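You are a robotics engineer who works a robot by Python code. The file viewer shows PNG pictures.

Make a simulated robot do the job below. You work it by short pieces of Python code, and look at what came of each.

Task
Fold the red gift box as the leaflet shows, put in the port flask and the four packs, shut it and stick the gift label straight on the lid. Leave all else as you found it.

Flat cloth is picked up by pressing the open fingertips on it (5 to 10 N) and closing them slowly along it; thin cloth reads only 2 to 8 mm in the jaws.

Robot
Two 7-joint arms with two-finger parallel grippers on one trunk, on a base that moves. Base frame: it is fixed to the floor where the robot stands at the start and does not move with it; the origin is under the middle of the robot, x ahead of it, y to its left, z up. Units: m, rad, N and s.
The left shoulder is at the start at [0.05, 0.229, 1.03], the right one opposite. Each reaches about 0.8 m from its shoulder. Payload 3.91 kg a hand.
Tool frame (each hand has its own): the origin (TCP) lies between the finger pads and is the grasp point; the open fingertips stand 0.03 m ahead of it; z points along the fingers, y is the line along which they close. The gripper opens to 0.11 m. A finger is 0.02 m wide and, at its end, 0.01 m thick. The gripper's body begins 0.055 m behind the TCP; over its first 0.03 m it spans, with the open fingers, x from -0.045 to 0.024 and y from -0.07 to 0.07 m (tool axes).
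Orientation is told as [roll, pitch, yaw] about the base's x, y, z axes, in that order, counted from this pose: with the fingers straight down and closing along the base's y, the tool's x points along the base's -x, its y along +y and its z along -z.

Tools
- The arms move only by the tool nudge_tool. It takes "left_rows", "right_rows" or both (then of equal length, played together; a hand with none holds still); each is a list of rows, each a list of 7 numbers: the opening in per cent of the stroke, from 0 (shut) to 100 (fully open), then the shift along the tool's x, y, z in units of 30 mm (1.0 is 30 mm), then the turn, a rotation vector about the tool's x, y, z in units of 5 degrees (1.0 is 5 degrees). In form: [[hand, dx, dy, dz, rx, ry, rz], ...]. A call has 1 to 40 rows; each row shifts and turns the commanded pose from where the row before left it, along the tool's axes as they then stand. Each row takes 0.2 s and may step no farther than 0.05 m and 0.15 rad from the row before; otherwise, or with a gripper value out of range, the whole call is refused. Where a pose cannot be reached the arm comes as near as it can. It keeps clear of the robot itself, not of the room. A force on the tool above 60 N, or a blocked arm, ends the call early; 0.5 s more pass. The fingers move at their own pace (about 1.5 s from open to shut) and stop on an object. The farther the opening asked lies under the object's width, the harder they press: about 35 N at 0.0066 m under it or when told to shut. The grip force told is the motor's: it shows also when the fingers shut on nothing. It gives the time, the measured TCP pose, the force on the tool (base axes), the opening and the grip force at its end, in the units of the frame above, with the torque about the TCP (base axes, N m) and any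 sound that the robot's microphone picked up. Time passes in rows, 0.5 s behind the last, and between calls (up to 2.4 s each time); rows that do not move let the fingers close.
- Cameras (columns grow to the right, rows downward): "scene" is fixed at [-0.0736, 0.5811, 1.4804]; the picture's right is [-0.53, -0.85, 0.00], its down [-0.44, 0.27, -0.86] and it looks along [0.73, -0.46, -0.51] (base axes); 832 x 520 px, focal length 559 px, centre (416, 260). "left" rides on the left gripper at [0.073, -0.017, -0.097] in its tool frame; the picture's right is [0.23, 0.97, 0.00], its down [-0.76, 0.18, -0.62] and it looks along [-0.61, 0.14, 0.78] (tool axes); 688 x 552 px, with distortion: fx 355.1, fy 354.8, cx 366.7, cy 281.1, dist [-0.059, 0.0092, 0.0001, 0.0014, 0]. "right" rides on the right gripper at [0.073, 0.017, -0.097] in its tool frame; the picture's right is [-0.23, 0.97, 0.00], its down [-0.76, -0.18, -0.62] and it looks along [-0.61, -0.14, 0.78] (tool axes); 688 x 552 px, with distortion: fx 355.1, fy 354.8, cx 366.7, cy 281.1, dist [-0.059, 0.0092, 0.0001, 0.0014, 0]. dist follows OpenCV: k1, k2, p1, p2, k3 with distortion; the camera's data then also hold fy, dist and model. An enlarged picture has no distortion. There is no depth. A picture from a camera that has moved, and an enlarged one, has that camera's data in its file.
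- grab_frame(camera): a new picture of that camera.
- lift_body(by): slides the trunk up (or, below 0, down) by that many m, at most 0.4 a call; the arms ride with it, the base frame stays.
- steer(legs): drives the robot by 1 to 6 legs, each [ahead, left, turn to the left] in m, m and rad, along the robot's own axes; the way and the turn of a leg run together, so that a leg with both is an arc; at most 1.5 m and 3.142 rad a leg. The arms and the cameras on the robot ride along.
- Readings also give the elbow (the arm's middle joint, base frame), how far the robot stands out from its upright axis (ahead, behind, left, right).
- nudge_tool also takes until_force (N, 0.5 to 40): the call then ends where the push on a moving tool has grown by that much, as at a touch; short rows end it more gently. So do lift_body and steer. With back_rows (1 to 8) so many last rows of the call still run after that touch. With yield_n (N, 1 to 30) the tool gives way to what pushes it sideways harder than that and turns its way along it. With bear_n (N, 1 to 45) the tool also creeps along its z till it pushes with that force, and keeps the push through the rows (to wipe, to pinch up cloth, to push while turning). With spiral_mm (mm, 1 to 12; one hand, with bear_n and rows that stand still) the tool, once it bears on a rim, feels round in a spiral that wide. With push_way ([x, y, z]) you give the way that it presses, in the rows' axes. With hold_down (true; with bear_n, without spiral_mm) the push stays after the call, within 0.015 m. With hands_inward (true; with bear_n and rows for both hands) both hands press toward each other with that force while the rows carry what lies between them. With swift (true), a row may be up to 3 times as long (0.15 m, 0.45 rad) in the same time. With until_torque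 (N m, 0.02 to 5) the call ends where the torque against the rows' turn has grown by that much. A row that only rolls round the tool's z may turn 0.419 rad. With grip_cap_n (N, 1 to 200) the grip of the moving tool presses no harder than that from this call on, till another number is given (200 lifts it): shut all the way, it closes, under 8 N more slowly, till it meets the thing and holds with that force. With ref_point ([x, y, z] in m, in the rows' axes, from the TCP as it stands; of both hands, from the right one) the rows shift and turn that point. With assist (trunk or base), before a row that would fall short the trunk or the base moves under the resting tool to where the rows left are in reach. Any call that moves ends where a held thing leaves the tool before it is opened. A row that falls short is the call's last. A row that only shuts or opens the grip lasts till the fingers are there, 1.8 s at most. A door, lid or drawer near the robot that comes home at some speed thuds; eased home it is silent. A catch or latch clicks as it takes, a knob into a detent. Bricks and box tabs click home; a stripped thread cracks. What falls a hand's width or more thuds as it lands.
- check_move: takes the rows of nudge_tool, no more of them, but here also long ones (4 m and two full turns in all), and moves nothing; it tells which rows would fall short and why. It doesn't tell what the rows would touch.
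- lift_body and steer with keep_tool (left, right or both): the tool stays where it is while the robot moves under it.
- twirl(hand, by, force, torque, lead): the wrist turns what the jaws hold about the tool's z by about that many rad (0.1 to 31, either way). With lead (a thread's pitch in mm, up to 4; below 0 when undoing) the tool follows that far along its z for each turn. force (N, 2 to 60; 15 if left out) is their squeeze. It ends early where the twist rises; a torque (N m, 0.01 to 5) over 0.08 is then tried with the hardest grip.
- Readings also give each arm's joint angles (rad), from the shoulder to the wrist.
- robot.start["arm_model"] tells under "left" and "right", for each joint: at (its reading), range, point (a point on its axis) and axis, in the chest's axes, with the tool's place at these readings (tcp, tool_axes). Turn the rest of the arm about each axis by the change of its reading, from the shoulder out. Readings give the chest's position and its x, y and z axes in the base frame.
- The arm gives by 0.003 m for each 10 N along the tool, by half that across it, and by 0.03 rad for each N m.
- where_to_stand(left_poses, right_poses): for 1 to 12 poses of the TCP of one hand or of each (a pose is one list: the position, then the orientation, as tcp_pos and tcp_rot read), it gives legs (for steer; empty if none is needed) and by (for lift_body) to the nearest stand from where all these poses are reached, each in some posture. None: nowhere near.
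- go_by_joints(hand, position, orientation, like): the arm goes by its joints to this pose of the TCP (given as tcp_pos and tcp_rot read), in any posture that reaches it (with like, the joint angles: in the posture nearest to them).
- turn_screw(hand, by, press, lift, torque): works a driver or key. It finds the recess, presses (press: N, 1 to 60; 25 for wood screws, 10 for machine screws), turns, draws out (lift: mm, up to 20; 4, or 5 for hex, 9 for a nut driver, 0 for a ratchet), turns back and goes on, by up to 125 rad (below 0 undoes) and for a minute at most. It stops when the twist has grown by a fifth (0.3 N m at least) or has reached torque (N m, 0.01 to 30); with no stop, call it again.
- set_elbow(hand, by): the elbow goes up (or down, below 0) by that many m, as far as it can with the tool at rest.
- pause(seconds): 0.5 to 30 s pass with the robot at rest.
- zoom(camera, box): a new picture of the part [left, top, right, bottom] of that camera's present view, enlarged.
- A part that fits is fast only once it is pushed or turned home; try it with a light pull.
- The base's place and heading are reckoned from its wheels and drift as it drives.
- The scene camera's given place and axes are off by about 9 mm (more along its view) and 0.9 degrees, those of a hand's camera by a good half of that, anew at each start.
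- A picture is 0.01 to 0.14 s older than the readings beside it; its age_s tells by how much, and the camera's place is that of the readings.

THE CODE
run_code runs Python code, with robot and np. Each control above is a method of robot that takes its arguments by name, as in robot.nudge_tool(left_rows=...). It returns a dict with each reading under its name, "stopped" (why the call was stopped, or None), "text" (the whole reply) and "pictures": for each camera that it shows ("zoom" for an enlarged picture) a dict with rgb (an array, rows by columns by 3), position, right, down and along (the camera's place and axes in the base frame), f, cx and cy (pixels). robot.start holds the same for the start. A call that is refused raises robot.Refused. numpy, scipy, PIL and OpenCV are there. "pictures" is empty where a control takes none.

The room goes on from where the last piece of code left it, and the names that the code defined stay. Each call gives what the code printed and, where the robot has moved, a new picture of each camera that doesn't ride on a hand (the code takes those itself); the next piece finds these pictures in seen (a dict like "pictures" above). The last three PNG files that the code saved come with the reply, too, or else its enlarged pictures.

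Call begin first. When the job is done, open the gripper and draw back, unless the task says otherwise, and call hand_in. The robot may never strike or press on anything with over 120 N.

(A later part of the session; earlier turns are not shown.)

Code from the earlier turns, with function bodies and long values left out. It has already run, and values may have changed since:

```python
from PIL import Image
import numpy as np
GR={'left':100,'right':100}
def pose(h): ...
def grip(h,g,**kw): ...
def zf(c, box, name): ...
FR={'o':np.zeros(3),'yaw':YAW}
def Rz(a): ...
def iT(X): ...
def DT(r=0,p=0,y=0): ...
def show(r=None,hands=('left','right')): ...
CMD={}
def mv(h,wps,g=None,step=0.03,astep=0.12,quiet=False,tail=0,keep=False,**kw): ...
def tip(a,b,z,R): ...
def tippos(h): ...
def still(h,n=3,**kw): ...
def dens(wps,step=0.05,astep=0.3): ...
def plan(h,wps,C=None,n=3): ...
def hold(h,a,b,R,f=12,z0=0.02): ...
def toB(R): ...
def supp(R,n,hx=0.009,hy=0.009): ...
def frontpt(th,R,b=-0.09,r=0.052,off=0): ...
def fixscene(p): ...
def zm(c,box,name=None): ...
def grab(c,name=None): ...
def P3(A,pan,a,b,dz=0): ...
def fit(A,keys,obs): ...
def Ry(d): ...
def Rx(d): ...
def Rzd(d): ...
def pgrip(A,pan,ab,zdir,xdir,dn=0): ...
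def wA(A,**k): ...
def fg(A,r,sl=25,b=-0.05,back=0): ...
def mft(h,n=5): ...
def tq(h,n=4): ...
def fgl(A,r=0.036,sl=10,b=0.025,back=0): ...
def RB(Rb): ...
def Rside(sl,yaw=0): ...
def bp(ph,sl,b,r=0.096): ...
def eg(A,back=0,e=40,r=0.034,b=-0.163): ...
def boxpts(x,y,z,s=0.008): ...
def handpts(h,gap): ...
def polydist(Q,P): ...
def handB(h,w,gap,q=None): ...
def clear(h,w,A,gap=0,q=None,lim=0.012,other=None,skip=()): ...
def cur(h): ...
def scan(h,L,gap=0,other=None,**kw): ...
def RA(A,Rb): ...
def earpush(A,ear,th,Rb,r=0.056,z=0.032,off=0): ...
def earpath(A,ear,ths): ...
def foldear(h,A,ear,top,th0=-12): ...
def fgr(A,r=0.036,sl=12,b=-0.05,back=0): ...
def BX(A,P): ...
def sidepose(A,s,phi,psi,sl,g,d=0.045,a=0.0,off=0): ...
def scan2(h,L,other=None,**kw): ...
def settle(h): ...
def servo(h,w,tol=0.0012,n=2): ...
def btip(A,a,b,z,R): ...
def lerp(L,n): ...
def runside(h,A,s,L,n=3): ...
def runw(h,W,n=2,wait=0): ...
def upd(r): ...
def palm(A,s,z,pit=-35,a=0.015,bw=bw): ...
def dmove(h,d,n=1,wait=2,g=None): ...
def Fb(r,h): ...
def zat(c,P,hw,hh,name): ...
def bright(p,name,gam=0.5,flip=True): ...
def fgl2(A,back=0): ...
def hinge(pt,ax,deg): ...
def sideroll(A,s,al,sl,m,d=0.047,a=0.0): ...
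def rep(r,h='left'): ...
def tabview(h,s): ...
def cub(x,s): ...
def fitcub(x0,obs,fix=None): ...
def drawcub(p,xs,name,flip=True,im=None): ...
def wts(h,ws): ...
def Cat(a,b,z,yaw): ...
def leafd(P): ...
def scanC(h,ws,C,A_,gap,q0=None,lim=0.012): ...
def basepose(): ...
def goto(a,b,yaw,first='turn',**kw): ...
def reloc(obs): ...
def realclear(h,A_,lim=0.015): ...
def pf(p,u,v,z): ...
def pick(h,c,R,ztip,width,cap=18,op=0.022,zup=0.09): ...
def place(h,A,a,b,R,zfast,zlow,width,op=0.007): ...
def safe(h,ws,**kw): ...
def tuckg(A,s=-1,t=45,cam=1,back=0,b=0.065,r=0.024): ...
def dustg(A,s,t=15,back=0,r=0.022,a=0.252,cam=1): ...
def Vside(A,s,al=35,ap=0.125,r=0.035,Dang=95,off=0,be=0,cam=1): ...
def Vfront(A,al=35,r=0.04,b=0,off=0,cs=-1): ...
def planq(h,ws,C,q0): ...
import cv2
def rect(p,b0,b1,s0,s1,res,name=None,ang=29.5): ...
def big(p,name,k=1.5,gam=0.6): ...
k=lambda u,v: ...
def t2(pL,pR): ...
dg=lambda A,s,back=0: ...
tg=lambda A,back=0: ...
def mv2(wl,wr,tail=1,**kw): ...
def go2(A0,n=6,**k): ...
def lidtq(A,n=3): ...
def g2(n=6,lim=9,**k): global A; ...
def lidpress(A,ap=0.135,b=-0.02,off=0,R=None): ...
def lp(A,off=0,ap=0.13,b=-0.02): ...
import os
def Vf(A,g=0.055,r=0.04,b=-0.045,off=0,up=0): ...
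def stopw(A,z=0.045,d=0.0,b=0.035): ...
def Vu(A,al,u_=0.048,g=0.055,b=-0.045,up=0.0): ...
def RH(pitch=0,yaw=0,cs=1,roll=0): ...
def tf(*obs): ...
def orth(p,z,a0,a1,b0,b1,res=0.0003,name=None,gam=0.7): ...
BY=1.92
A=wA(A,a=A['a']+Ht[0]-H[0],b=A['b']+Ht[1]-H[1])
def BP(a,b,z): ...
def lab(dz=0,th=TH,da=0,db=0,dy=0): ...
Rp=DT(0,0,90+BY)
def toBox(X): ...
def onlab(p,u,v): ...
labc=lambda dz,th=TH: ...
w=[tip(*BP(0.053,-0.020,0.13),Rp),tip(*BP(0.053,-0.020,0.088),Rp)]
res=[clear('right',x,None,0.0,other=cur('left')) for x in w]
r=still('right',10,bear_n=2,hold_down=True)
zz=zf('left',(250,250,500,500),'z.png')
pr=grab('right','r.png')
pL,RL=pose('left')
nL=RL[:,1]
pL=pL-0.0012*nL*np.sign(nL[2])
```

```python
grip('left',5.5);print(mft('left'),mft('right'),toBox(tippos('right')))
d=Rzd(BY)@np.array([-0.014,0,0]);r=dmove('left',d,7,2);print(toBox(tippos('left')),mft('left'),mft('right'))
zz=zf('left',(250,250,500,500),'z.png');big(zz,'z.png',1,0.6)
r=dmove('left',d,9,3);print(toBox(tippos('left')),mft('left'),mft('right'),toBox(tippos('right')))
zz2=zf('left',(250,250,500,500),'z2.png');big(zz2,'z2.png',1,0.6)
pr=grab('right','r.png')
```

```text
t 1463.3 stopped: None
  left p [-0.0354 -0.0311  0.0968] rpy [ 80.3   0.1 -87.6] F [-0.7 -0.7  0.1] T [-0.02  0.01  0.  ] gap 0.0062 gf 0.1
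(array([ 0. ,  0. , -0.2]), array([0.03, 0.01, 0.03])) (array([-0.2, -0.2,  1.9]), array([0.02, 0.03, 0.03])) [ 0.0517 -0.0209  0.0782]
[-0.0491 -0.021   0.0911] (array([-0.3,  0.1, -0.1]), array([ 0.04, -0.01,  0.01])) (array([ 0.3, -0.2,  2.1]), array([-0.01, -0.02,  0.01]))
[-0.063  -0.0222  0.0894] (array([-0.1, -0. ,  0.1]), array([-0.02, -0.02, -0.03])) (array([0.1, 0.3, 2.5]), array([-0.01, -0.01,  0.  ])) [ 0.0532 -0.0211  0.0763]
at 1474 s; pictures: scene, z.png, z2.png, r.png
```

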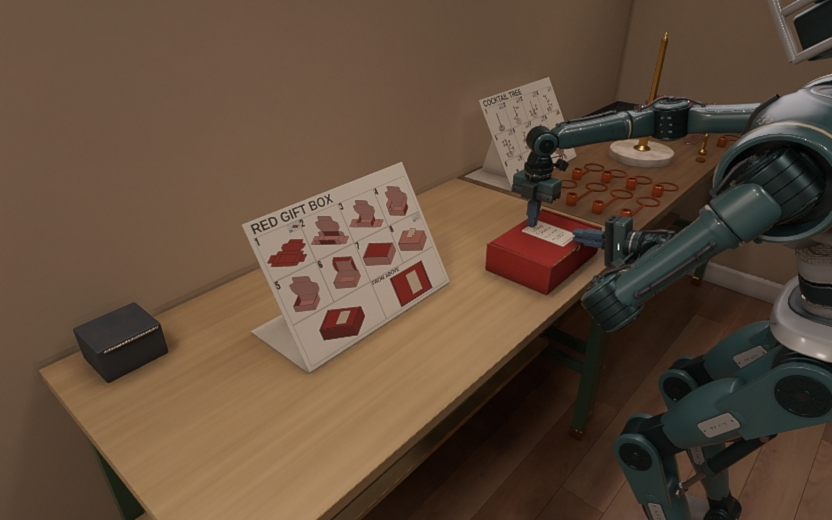

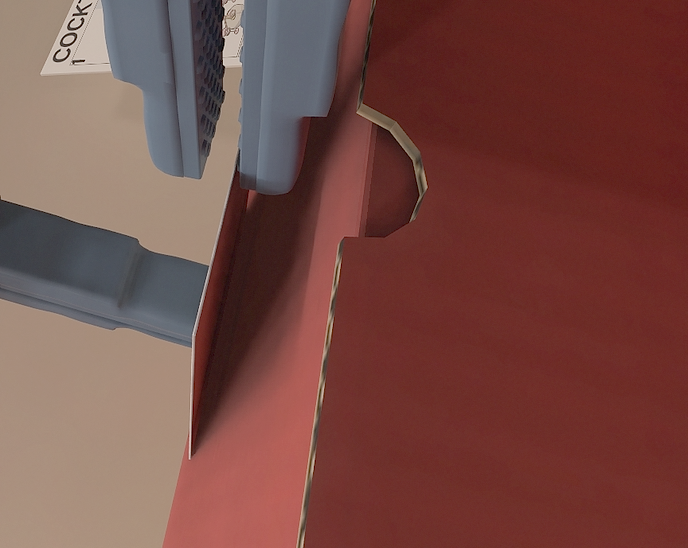

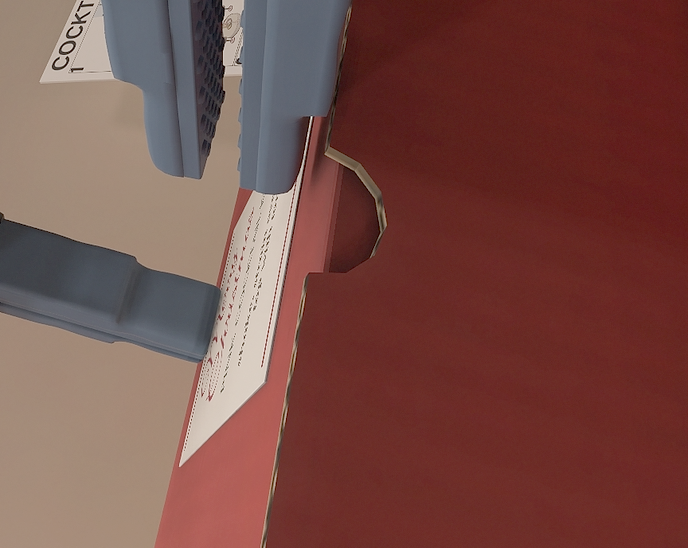

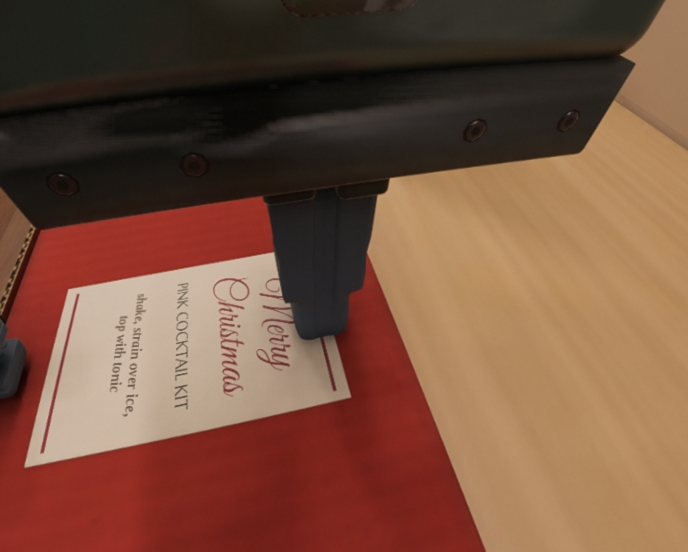

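```python
p,R=pose('left');tp=tippos('left')
wl=[tip(*(tp+[0,0.0,0.04]),R),tip(-0.02,0.10,0.165,RH(15,-5,1)),tip(0.0,0.20,0.16,RH(35,-30,1))]
res=[clear('left',x,A,0.006,other=cur('right')) for x in dens(wl)];print(res);assert not any(res)
safe('left',wl,step=0.02,quiet=True,tail=1)
p,R=pose('right');mv('right',[(p+[0,0,0.03],R)],step=0.008,quiet=True)
w=[tip(0.03,-0.03,0.17,DT(0,0,45)),tip(-0.0,-0.02,0.20,DT(0,0,0))]
res=[clear('right',x,A,0.0,other=cur('left')) for x in dens(w)];assert not any(res)
safe('right',w,keep=True,quiet=True,tail=1);grip('right',100);still('right',2)
za=zf('right',(70,220,540,552),'za.png')
im,cv=orth(za,0.075,-0.085,0.135,-0.16,0.14,name='o.png')
```

```text
[[], [], [], [], [], [], []]
every row is in reach
every row is in reach
t 1483.4 stopped: None
  right p [-0.0002 -0.0196  0.2289] rpy [-0.1  0.2 -0.2] F [ 0.6 -0.4  0. ] T [-0.02 -0.03 -0.02] gap 0.1095 gf 0.0
at 1484 s; pictures: scene, za.png, o.png
```

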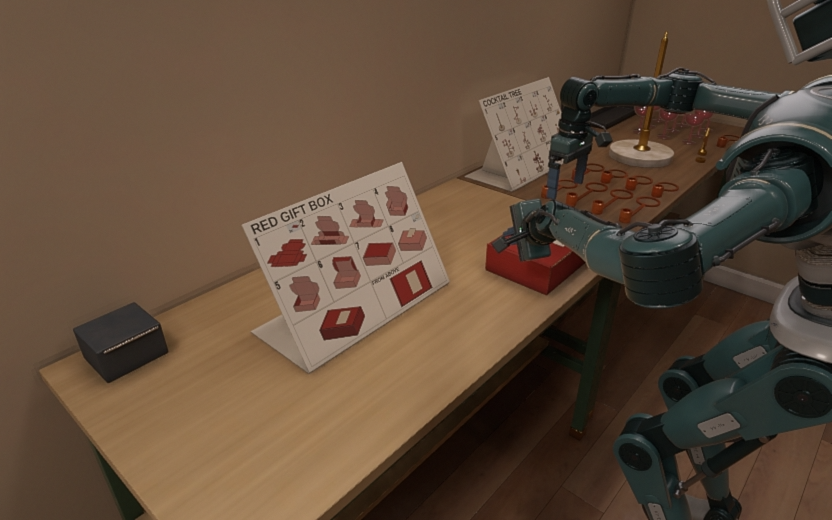

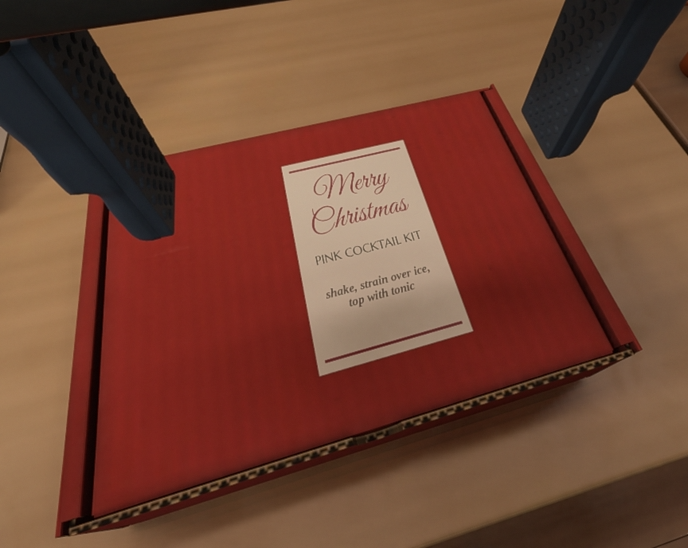

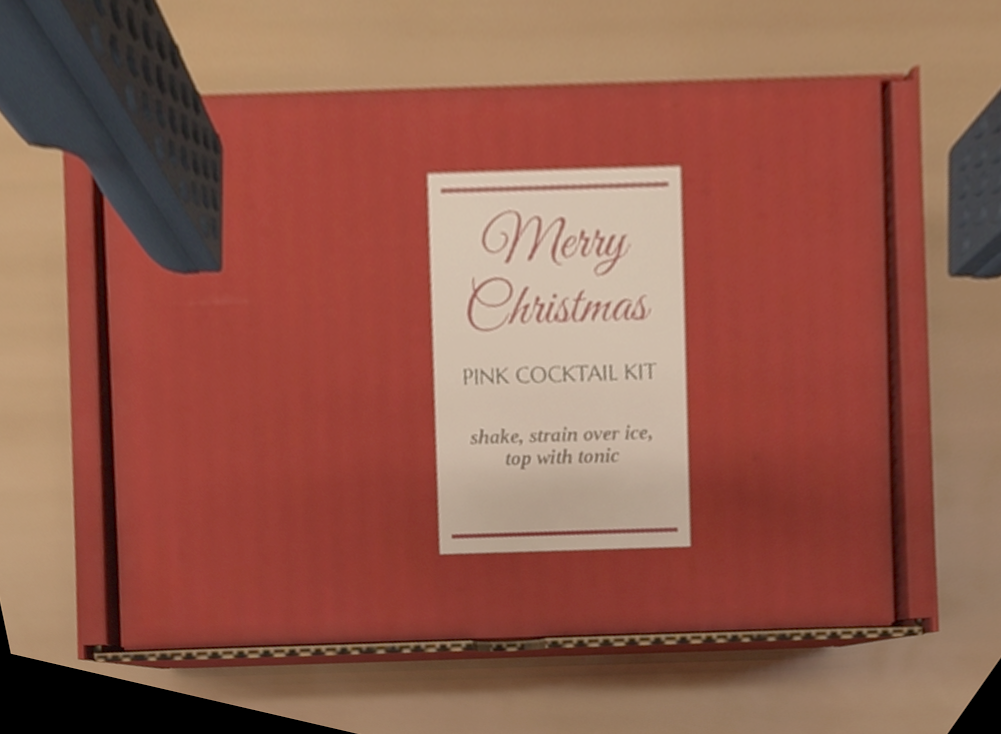

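```python
Rq=DT(0,0,BY)
def press(a,b,f=10,zs=0.083,n=10):
    safe('right',[tip(*BP(a,b,0.09),Rq)],step=0.015,quiet=True)
    mv('right',[tip(*BP(a,b,zs),Rq)],step=0.004,keep=True,quiet=True,tail=1)
    r=still('right',n,bear_n=f);CMD['right']=None
    print((a,b),toBox(tippos('right')),Fb(r,'right'),r['stopped'],[x for x in r['text'].split('\n') if 'push' in x or 'bear' in x])
    p,R=pose('right');mv('right',[(p+[0,0,0.018],R)],step=0.006,quiet=True)
safe('right',[tip(*BP(0,-0.0185,0.12),Rq)],g=0,quiet=True);grip('right',0)
press(0,-0.0185,10,0.080,14)
pl=grab('left','l.png');ps=zat('scene',(0.02,-0.01,0.07),70,45,'zs.png')
```

```text
every row is in reach
t 1485.7 stopped: None
  right p [ 0.0287 -0.0279  0.1501] rpy [-0.1  0.1  1.9] F [-0.2 -0.  -0.5] T [-0.    0.02 -0.01] gap 0.0615 gf 0.0
every row is in reach
(0, -0.0185) [-0.0003 -0.0183  0.0737] [-0.9 -1.7  8.5] None []
at 1492 s; pictures: scene, l.png, zs.png
```

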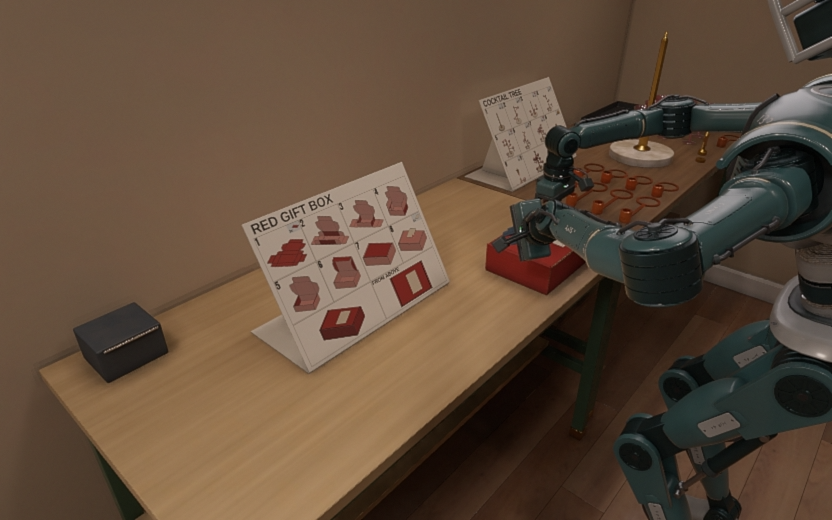

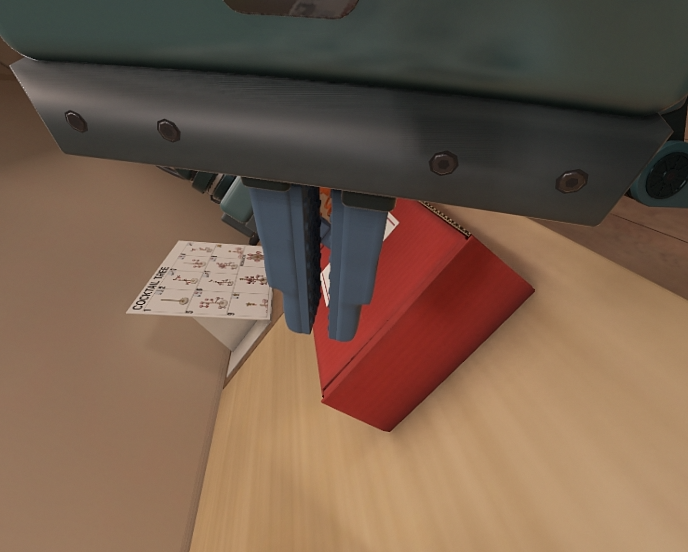

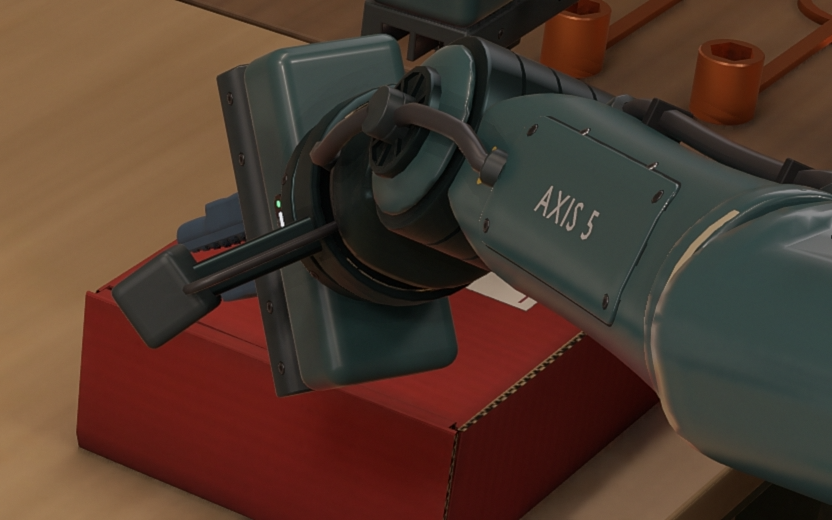

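```python
for a_ in (0.043,-0.043): press(a_,-0.0185,12,0.080,12)
press(0,-0.0185,15,0.079,16)
grip('right',38);still('right',2)
for a_ in (0.044,0.022,0,-0.022,-0.044): press(a_,-0.0185,14,0.079,12)
```

```text
every row is in reach
(0.043, -0.0185) [ 0.0427 -0.0165  0.0747] [-1.9 -1.9 10.3] None []
every row is in reach
(-0.043, -0.0185) [-0.0443 -0.0175  0.0732] [-1.5 -2.1 10. ] None []
every row is in reach
(0, -0.0185) [ 0.0016 -0.0181  0.0753] [-2.2 -2.7 13.2] None []
t 1511.4 stopped: None
  right p [ 0.032  -0.0274  0.115 ] rpy [0.1 0.2 1.8] F [-0.2  0.3  0.4] T [-0.01  0.01  0.02] gap 0.0413 gf 0.1
every row is in reach
(0.044, -0.0185) [ 0.0407 -0.0186  0.0742] [-1.5 -2.4 12.6] None []
every row is in reach
(0.022, -0.0185) [ 0.0228 -0.02    0.0747] [-2.3 -2.2 12.2] None []
every row is in reach
(0, -0.0185) [ 0.0004 -0.0178  0.0744] [-1.8 -2.6 12.3] None []
every row is in reach
(-0.022, -0.0185) [-0.0217 -0.0166  0.0728] [-1.9 -3.1 12.9] None []
every row is in reach
(-0.044, -0.0185) [-0.0404 -0.0174  0.0733] [-1.  -1.6 12. ] None []
at 1540 s; pictures: scene
```

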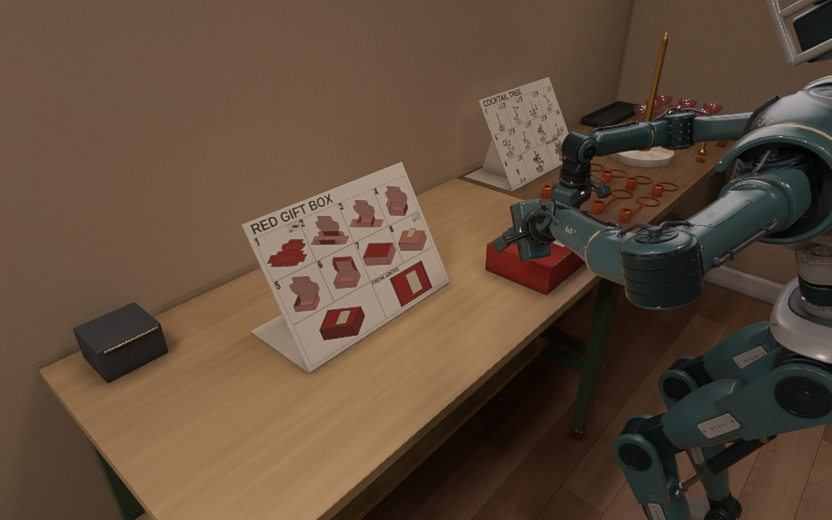

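```python
def topview(name):
    safe('right',[tip(*BP(0,-0.0185,0.12),Rq),tip(-0.0,-0.02,0.20,DT(0,0,0))],quiet=True,tail=1);grip('right',100);still('right',2)
    z=zf('right',(70,220,540,552),'za.png');im,cv=orth(z,0.074,-0.085,0.135,-0.16,0.14,name=name)
    g=im[...,1].astype(int);m=((g>140)&(im[...,2]>120)&(im[...,0].astype(int)-im[...,2]<62)).astype(np.uint8);m[:120]=0;m[600:]=0;m[:,:350]=0;m[:,780:]=0
    m=cv2.morphologyEx(m,cv2.MORPH_CLOSE,np.ones((15,15)))
    c=max(cv2.findContours(m,cv2.RETR_EXTERNAL,cv2.CHAIN_APPROX_NONE)[0],key=cv2.contourArea);rc=cv2.minAreaRect(c);print('label rect',np.round(rc[0],1),np.round(rc[1],1),round(rc[2],2))
    return im
i1=topview('o1.png')
safe('right',[tip(*BP(0,-0.0185,0.12),Rq)],g=20,quiet=True);grip('right',20)
mv('right',[tip(*BP(0,-0.0185,0.09),Rq),tip(*BP(0,-0.0185,0.078),Rq)],step=0.006,keep=True,quiet=True,tail=1)
r=still('right',8,bear_n=2);print(toBox(tippos('right')),Fb(r,'right'))
R=pose('right')[1];v=R.T@(Rz(FR['yaw'])@Rzd(BY)@np.array([0,-0.005,0]))/0.03/8
r=upd(robot.nudge_tool(right_rows=[[GR['right'],*map(float,v),0,0,0]]*8+[[GR['right'],0,0,0,0,0,0]]*2,bear_n=2));CMD['right']=None
print(toBox(tippos('right')),Fb(r,'right'))
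p,R=pose('right');mv('right',[(p+[0,0,0.02],R)],step=0.006,quiet=True)
i2=topview('o2.png')
```

```text
every row is in reach
t 1542.1 stopped: None
  right p [ 0.0009 -0.0205  0.2321] rpy [-0.1 -0.1  0.2] F [ 0.2 -0.4 -0.3] T [ 0.01 -0.01  0.  ] gap 0.1096 gf 0.1
label rect [552.3 352.5] [381.9 253.5] 88.45
every row is in reach
t 1544.6 stopped: None
  right p [ 0.0281 -0.0305  0.1512] rpy [0.1 0.3 1.7] F [-0.8 -0.8 -0.1] T [-0.04 -0.02 -0.01] gap 0.0549 gf 0.1
[-0.002  -0.0175  0.0738] [-0.1 -0.3  1.2]
[-0.0002 -0.0213  0.0741] [-1.1  0.9  1.9]
every row is in reach
t 1554.7 stopped: None
  right p [-0.0011 -0.0216  0.2306] rpy [ 0.3 -0.1  0.3] F [-0.2 -0.   0. ] T [0.01 0.01 0.01] gap 0.1099 gf 0.0
label rect [560.4 352.3] [382.1 254. ] 88.17
at 1555 s; pictures: scene, o1.png, za.png, o2.png
```

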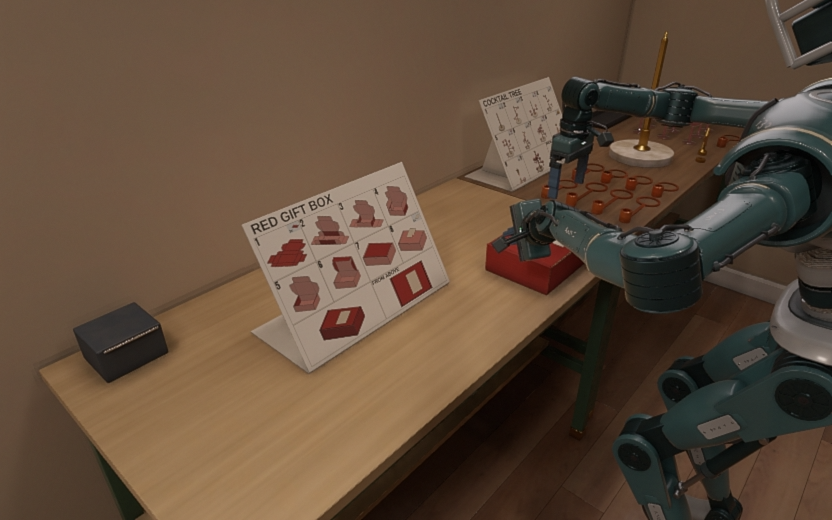

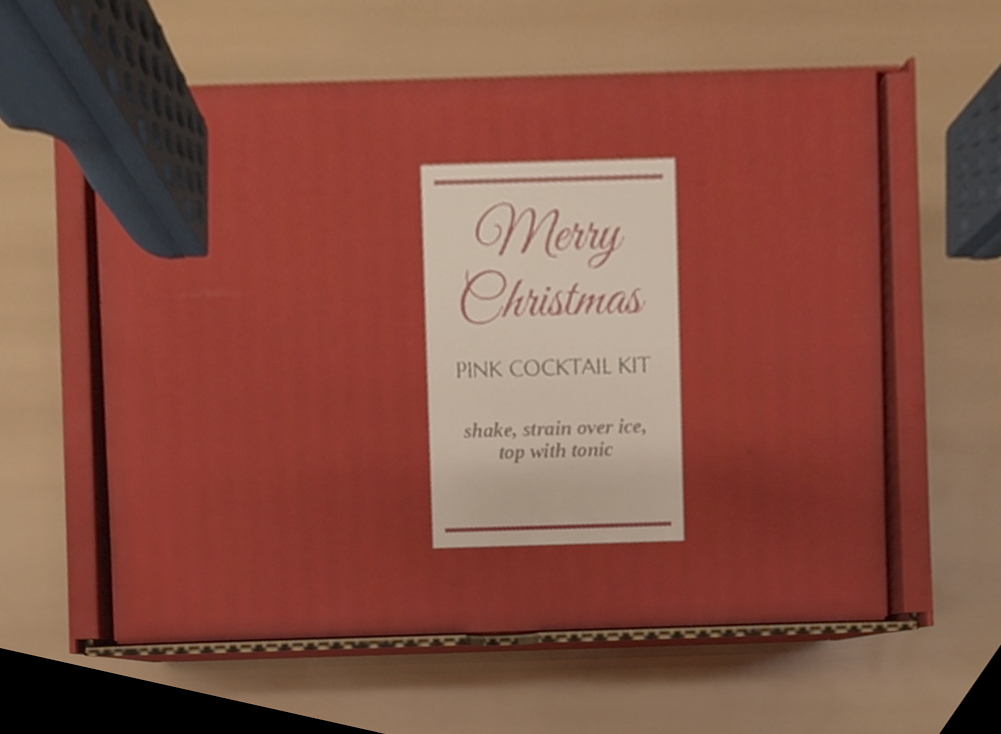

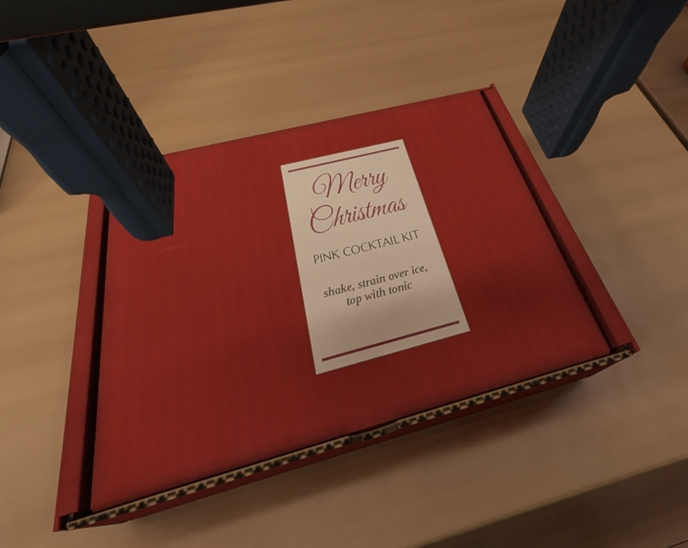

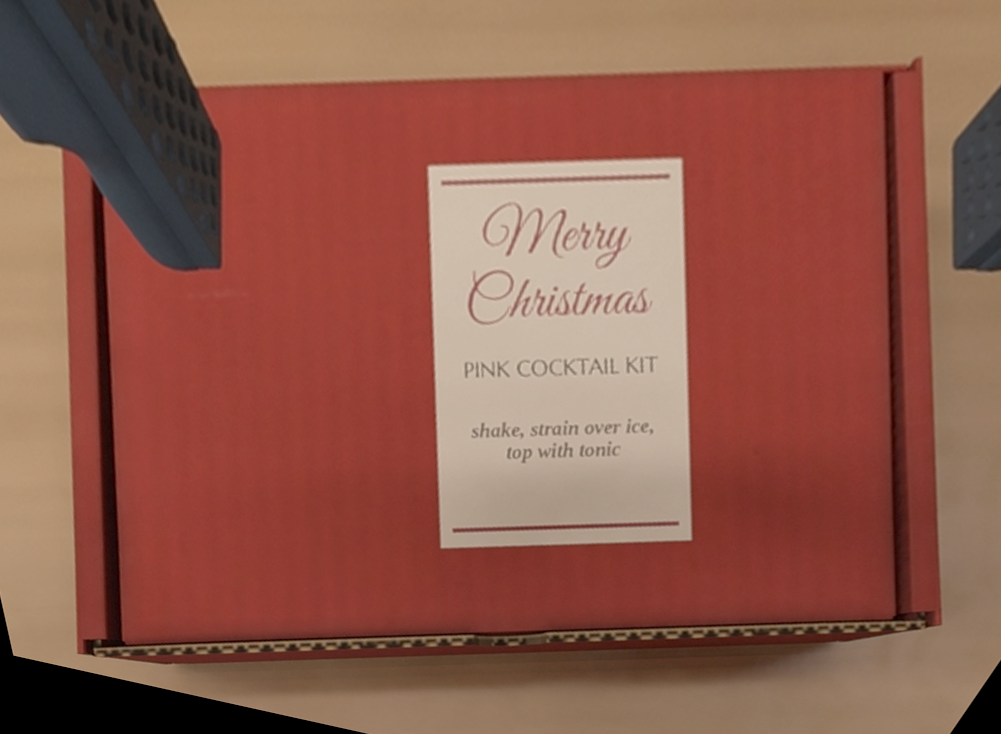

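```python
wl=[tip(-0.02,0.24,0.16,DT(0,-45,-60))]
wr=[tip(-0.02,-0.18,0.19,DT(0,-15,25)),tip(-0.05,-0.275,0.15,DT(0,-50,65))]
res=[clear('left',x,A,0.11,other=cur('right')) for x in dens([pose('left')]+wl)];assert not any(res),res
res=[clear('right',x,A,0.11) for x in dens([pose('right')]+wr)];assert not any(res),res
safe('left',wl,g=100,quiet=True,tail=2);safe('right',wr,quiet=True,tail=8)
zl=zf('left',(170,260,560,552),'z.png');big(zl,'zl2.png',1.3,0.65)
zr=zf('right',(100,260,490,552),'z.png');big(zr,'zr2.png',1.3,0.65);os.remove('z.png')
```

```text
every row is in reach
every row is in reach
at 1562 s; pictures: scene, zl2.png, zr2.png
```

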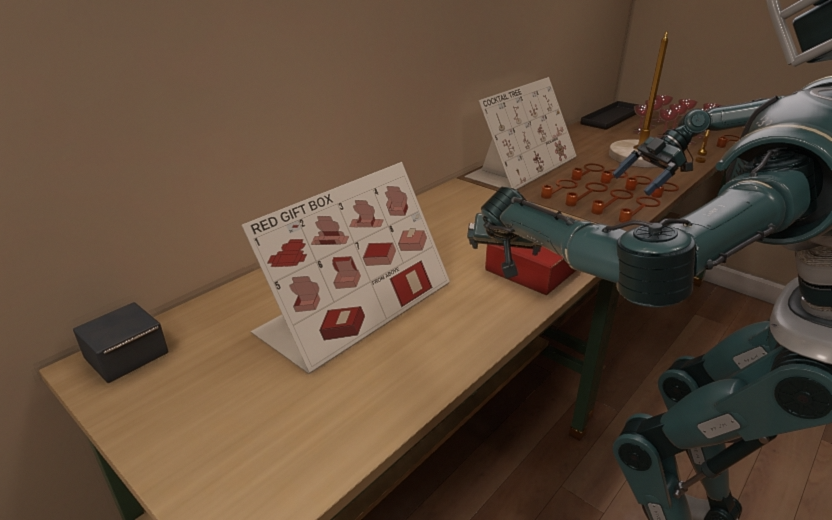

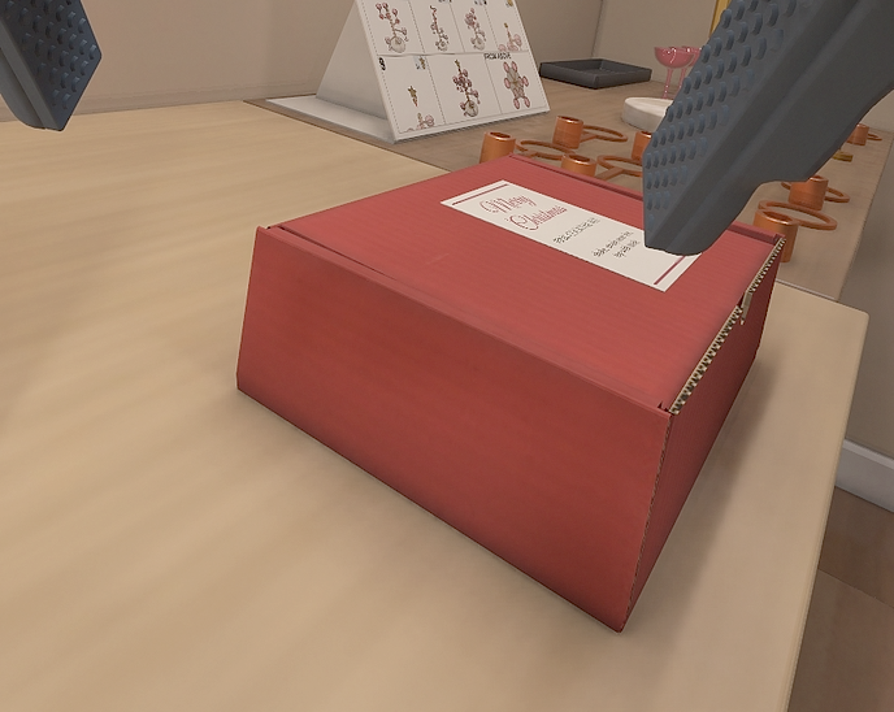

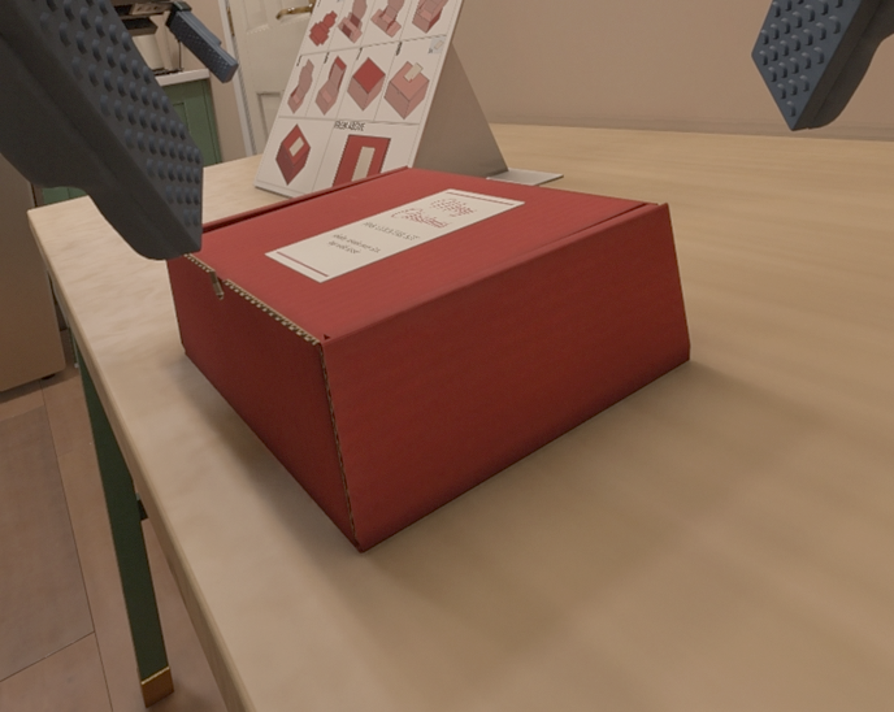

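```python
safe('left',[tip(-0.02,0.24,0.21,DT(0,-35,-45))],quiet=True,keep=True);safe('right',[tip(-0.04,-0.28,0.21,DT(0,-35,45))],quiet=True,keep=True,tail=1)
b0=basepose();goto(b0[0]-0.28,b0[1],b0[2],first='move')
upd(robot.pause(seconds=15));show()
ps=grab('scene','s.png');s0=np.asarray(robot.start['pictures']['scene']['rgb']).astype(np.uint8);s1=np.asarray(ps['rgb']).astype(np.uint8)
Image.fromarray(np.vstack([s0[:440],s1[:440]])).save('cmp.png')
zs=zat('scene',(0.02,-0.01,0.05),80,50,'zs.png')
```

```text
every row is in reach
every row is in reach
base [-0.754 -0.072  1.746] None []
t 1581.9 stopped: None
  left p [-0.3125  0.2506  0.2346] rpy [  0.1 -35.  -44.9] F [0.5 0.7 0.9] T [ 0.01 -0.01 -0.02] gap 0.1094 gf 0.0
  right p [-0.3289 -0.2866  0.2338] rpy [ -0.3 -35.   45.5] F [ 0.6  0.6 -0.1] T [ 0.01 -0.   -0.01] gap 0.1099 gf 0.2
at 1582 s; pictures: scene, s.png, cmp.png, zs.png
```

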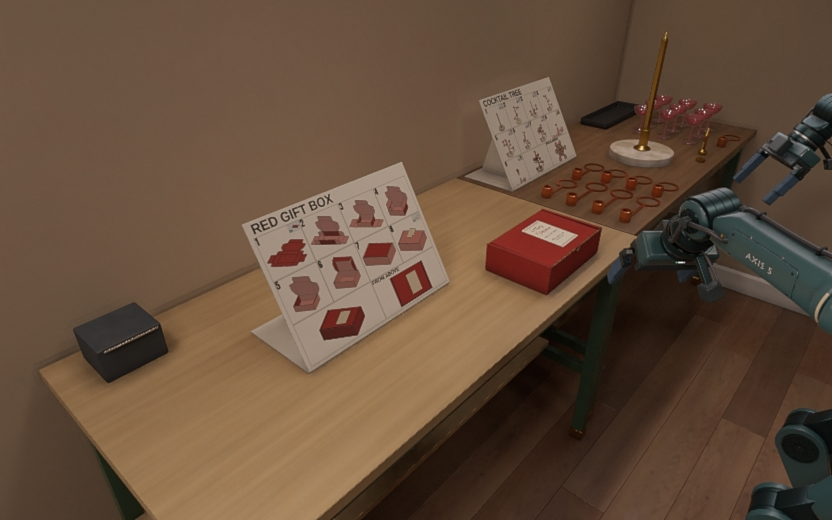

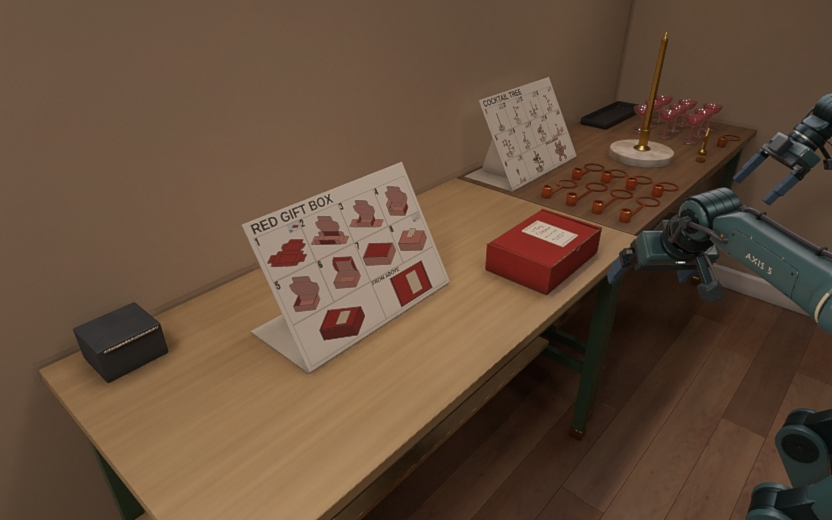

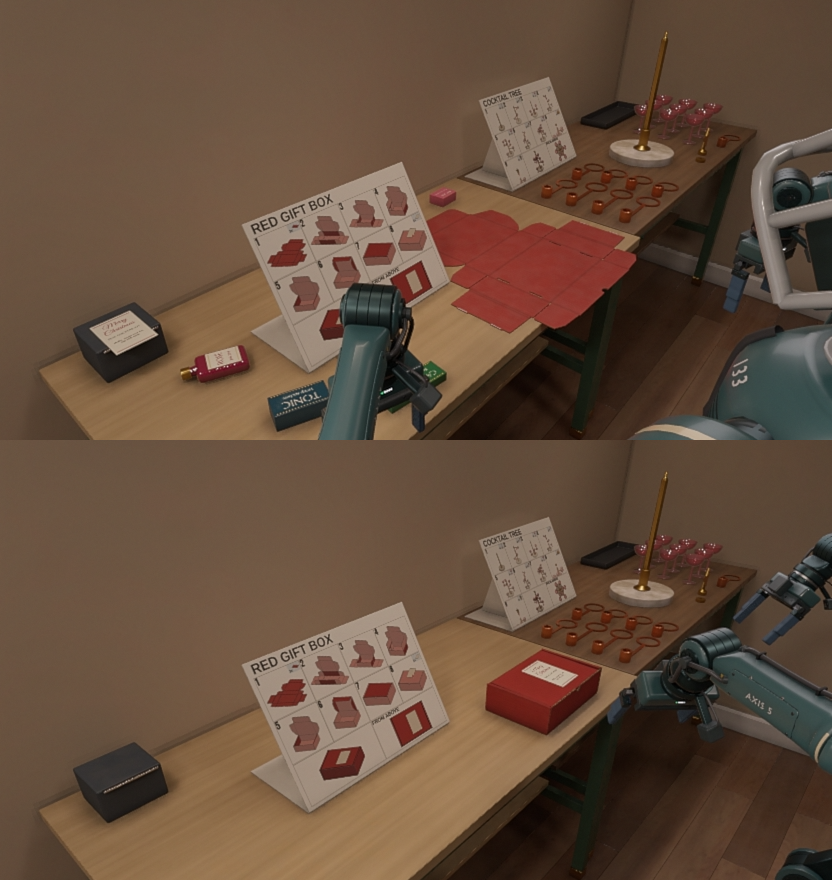

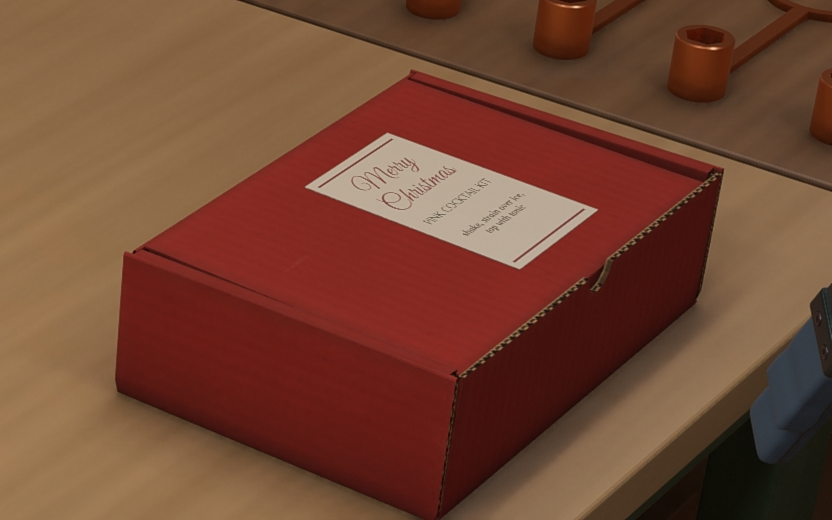

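Request:
hand_in()

```text
Handed in.
```

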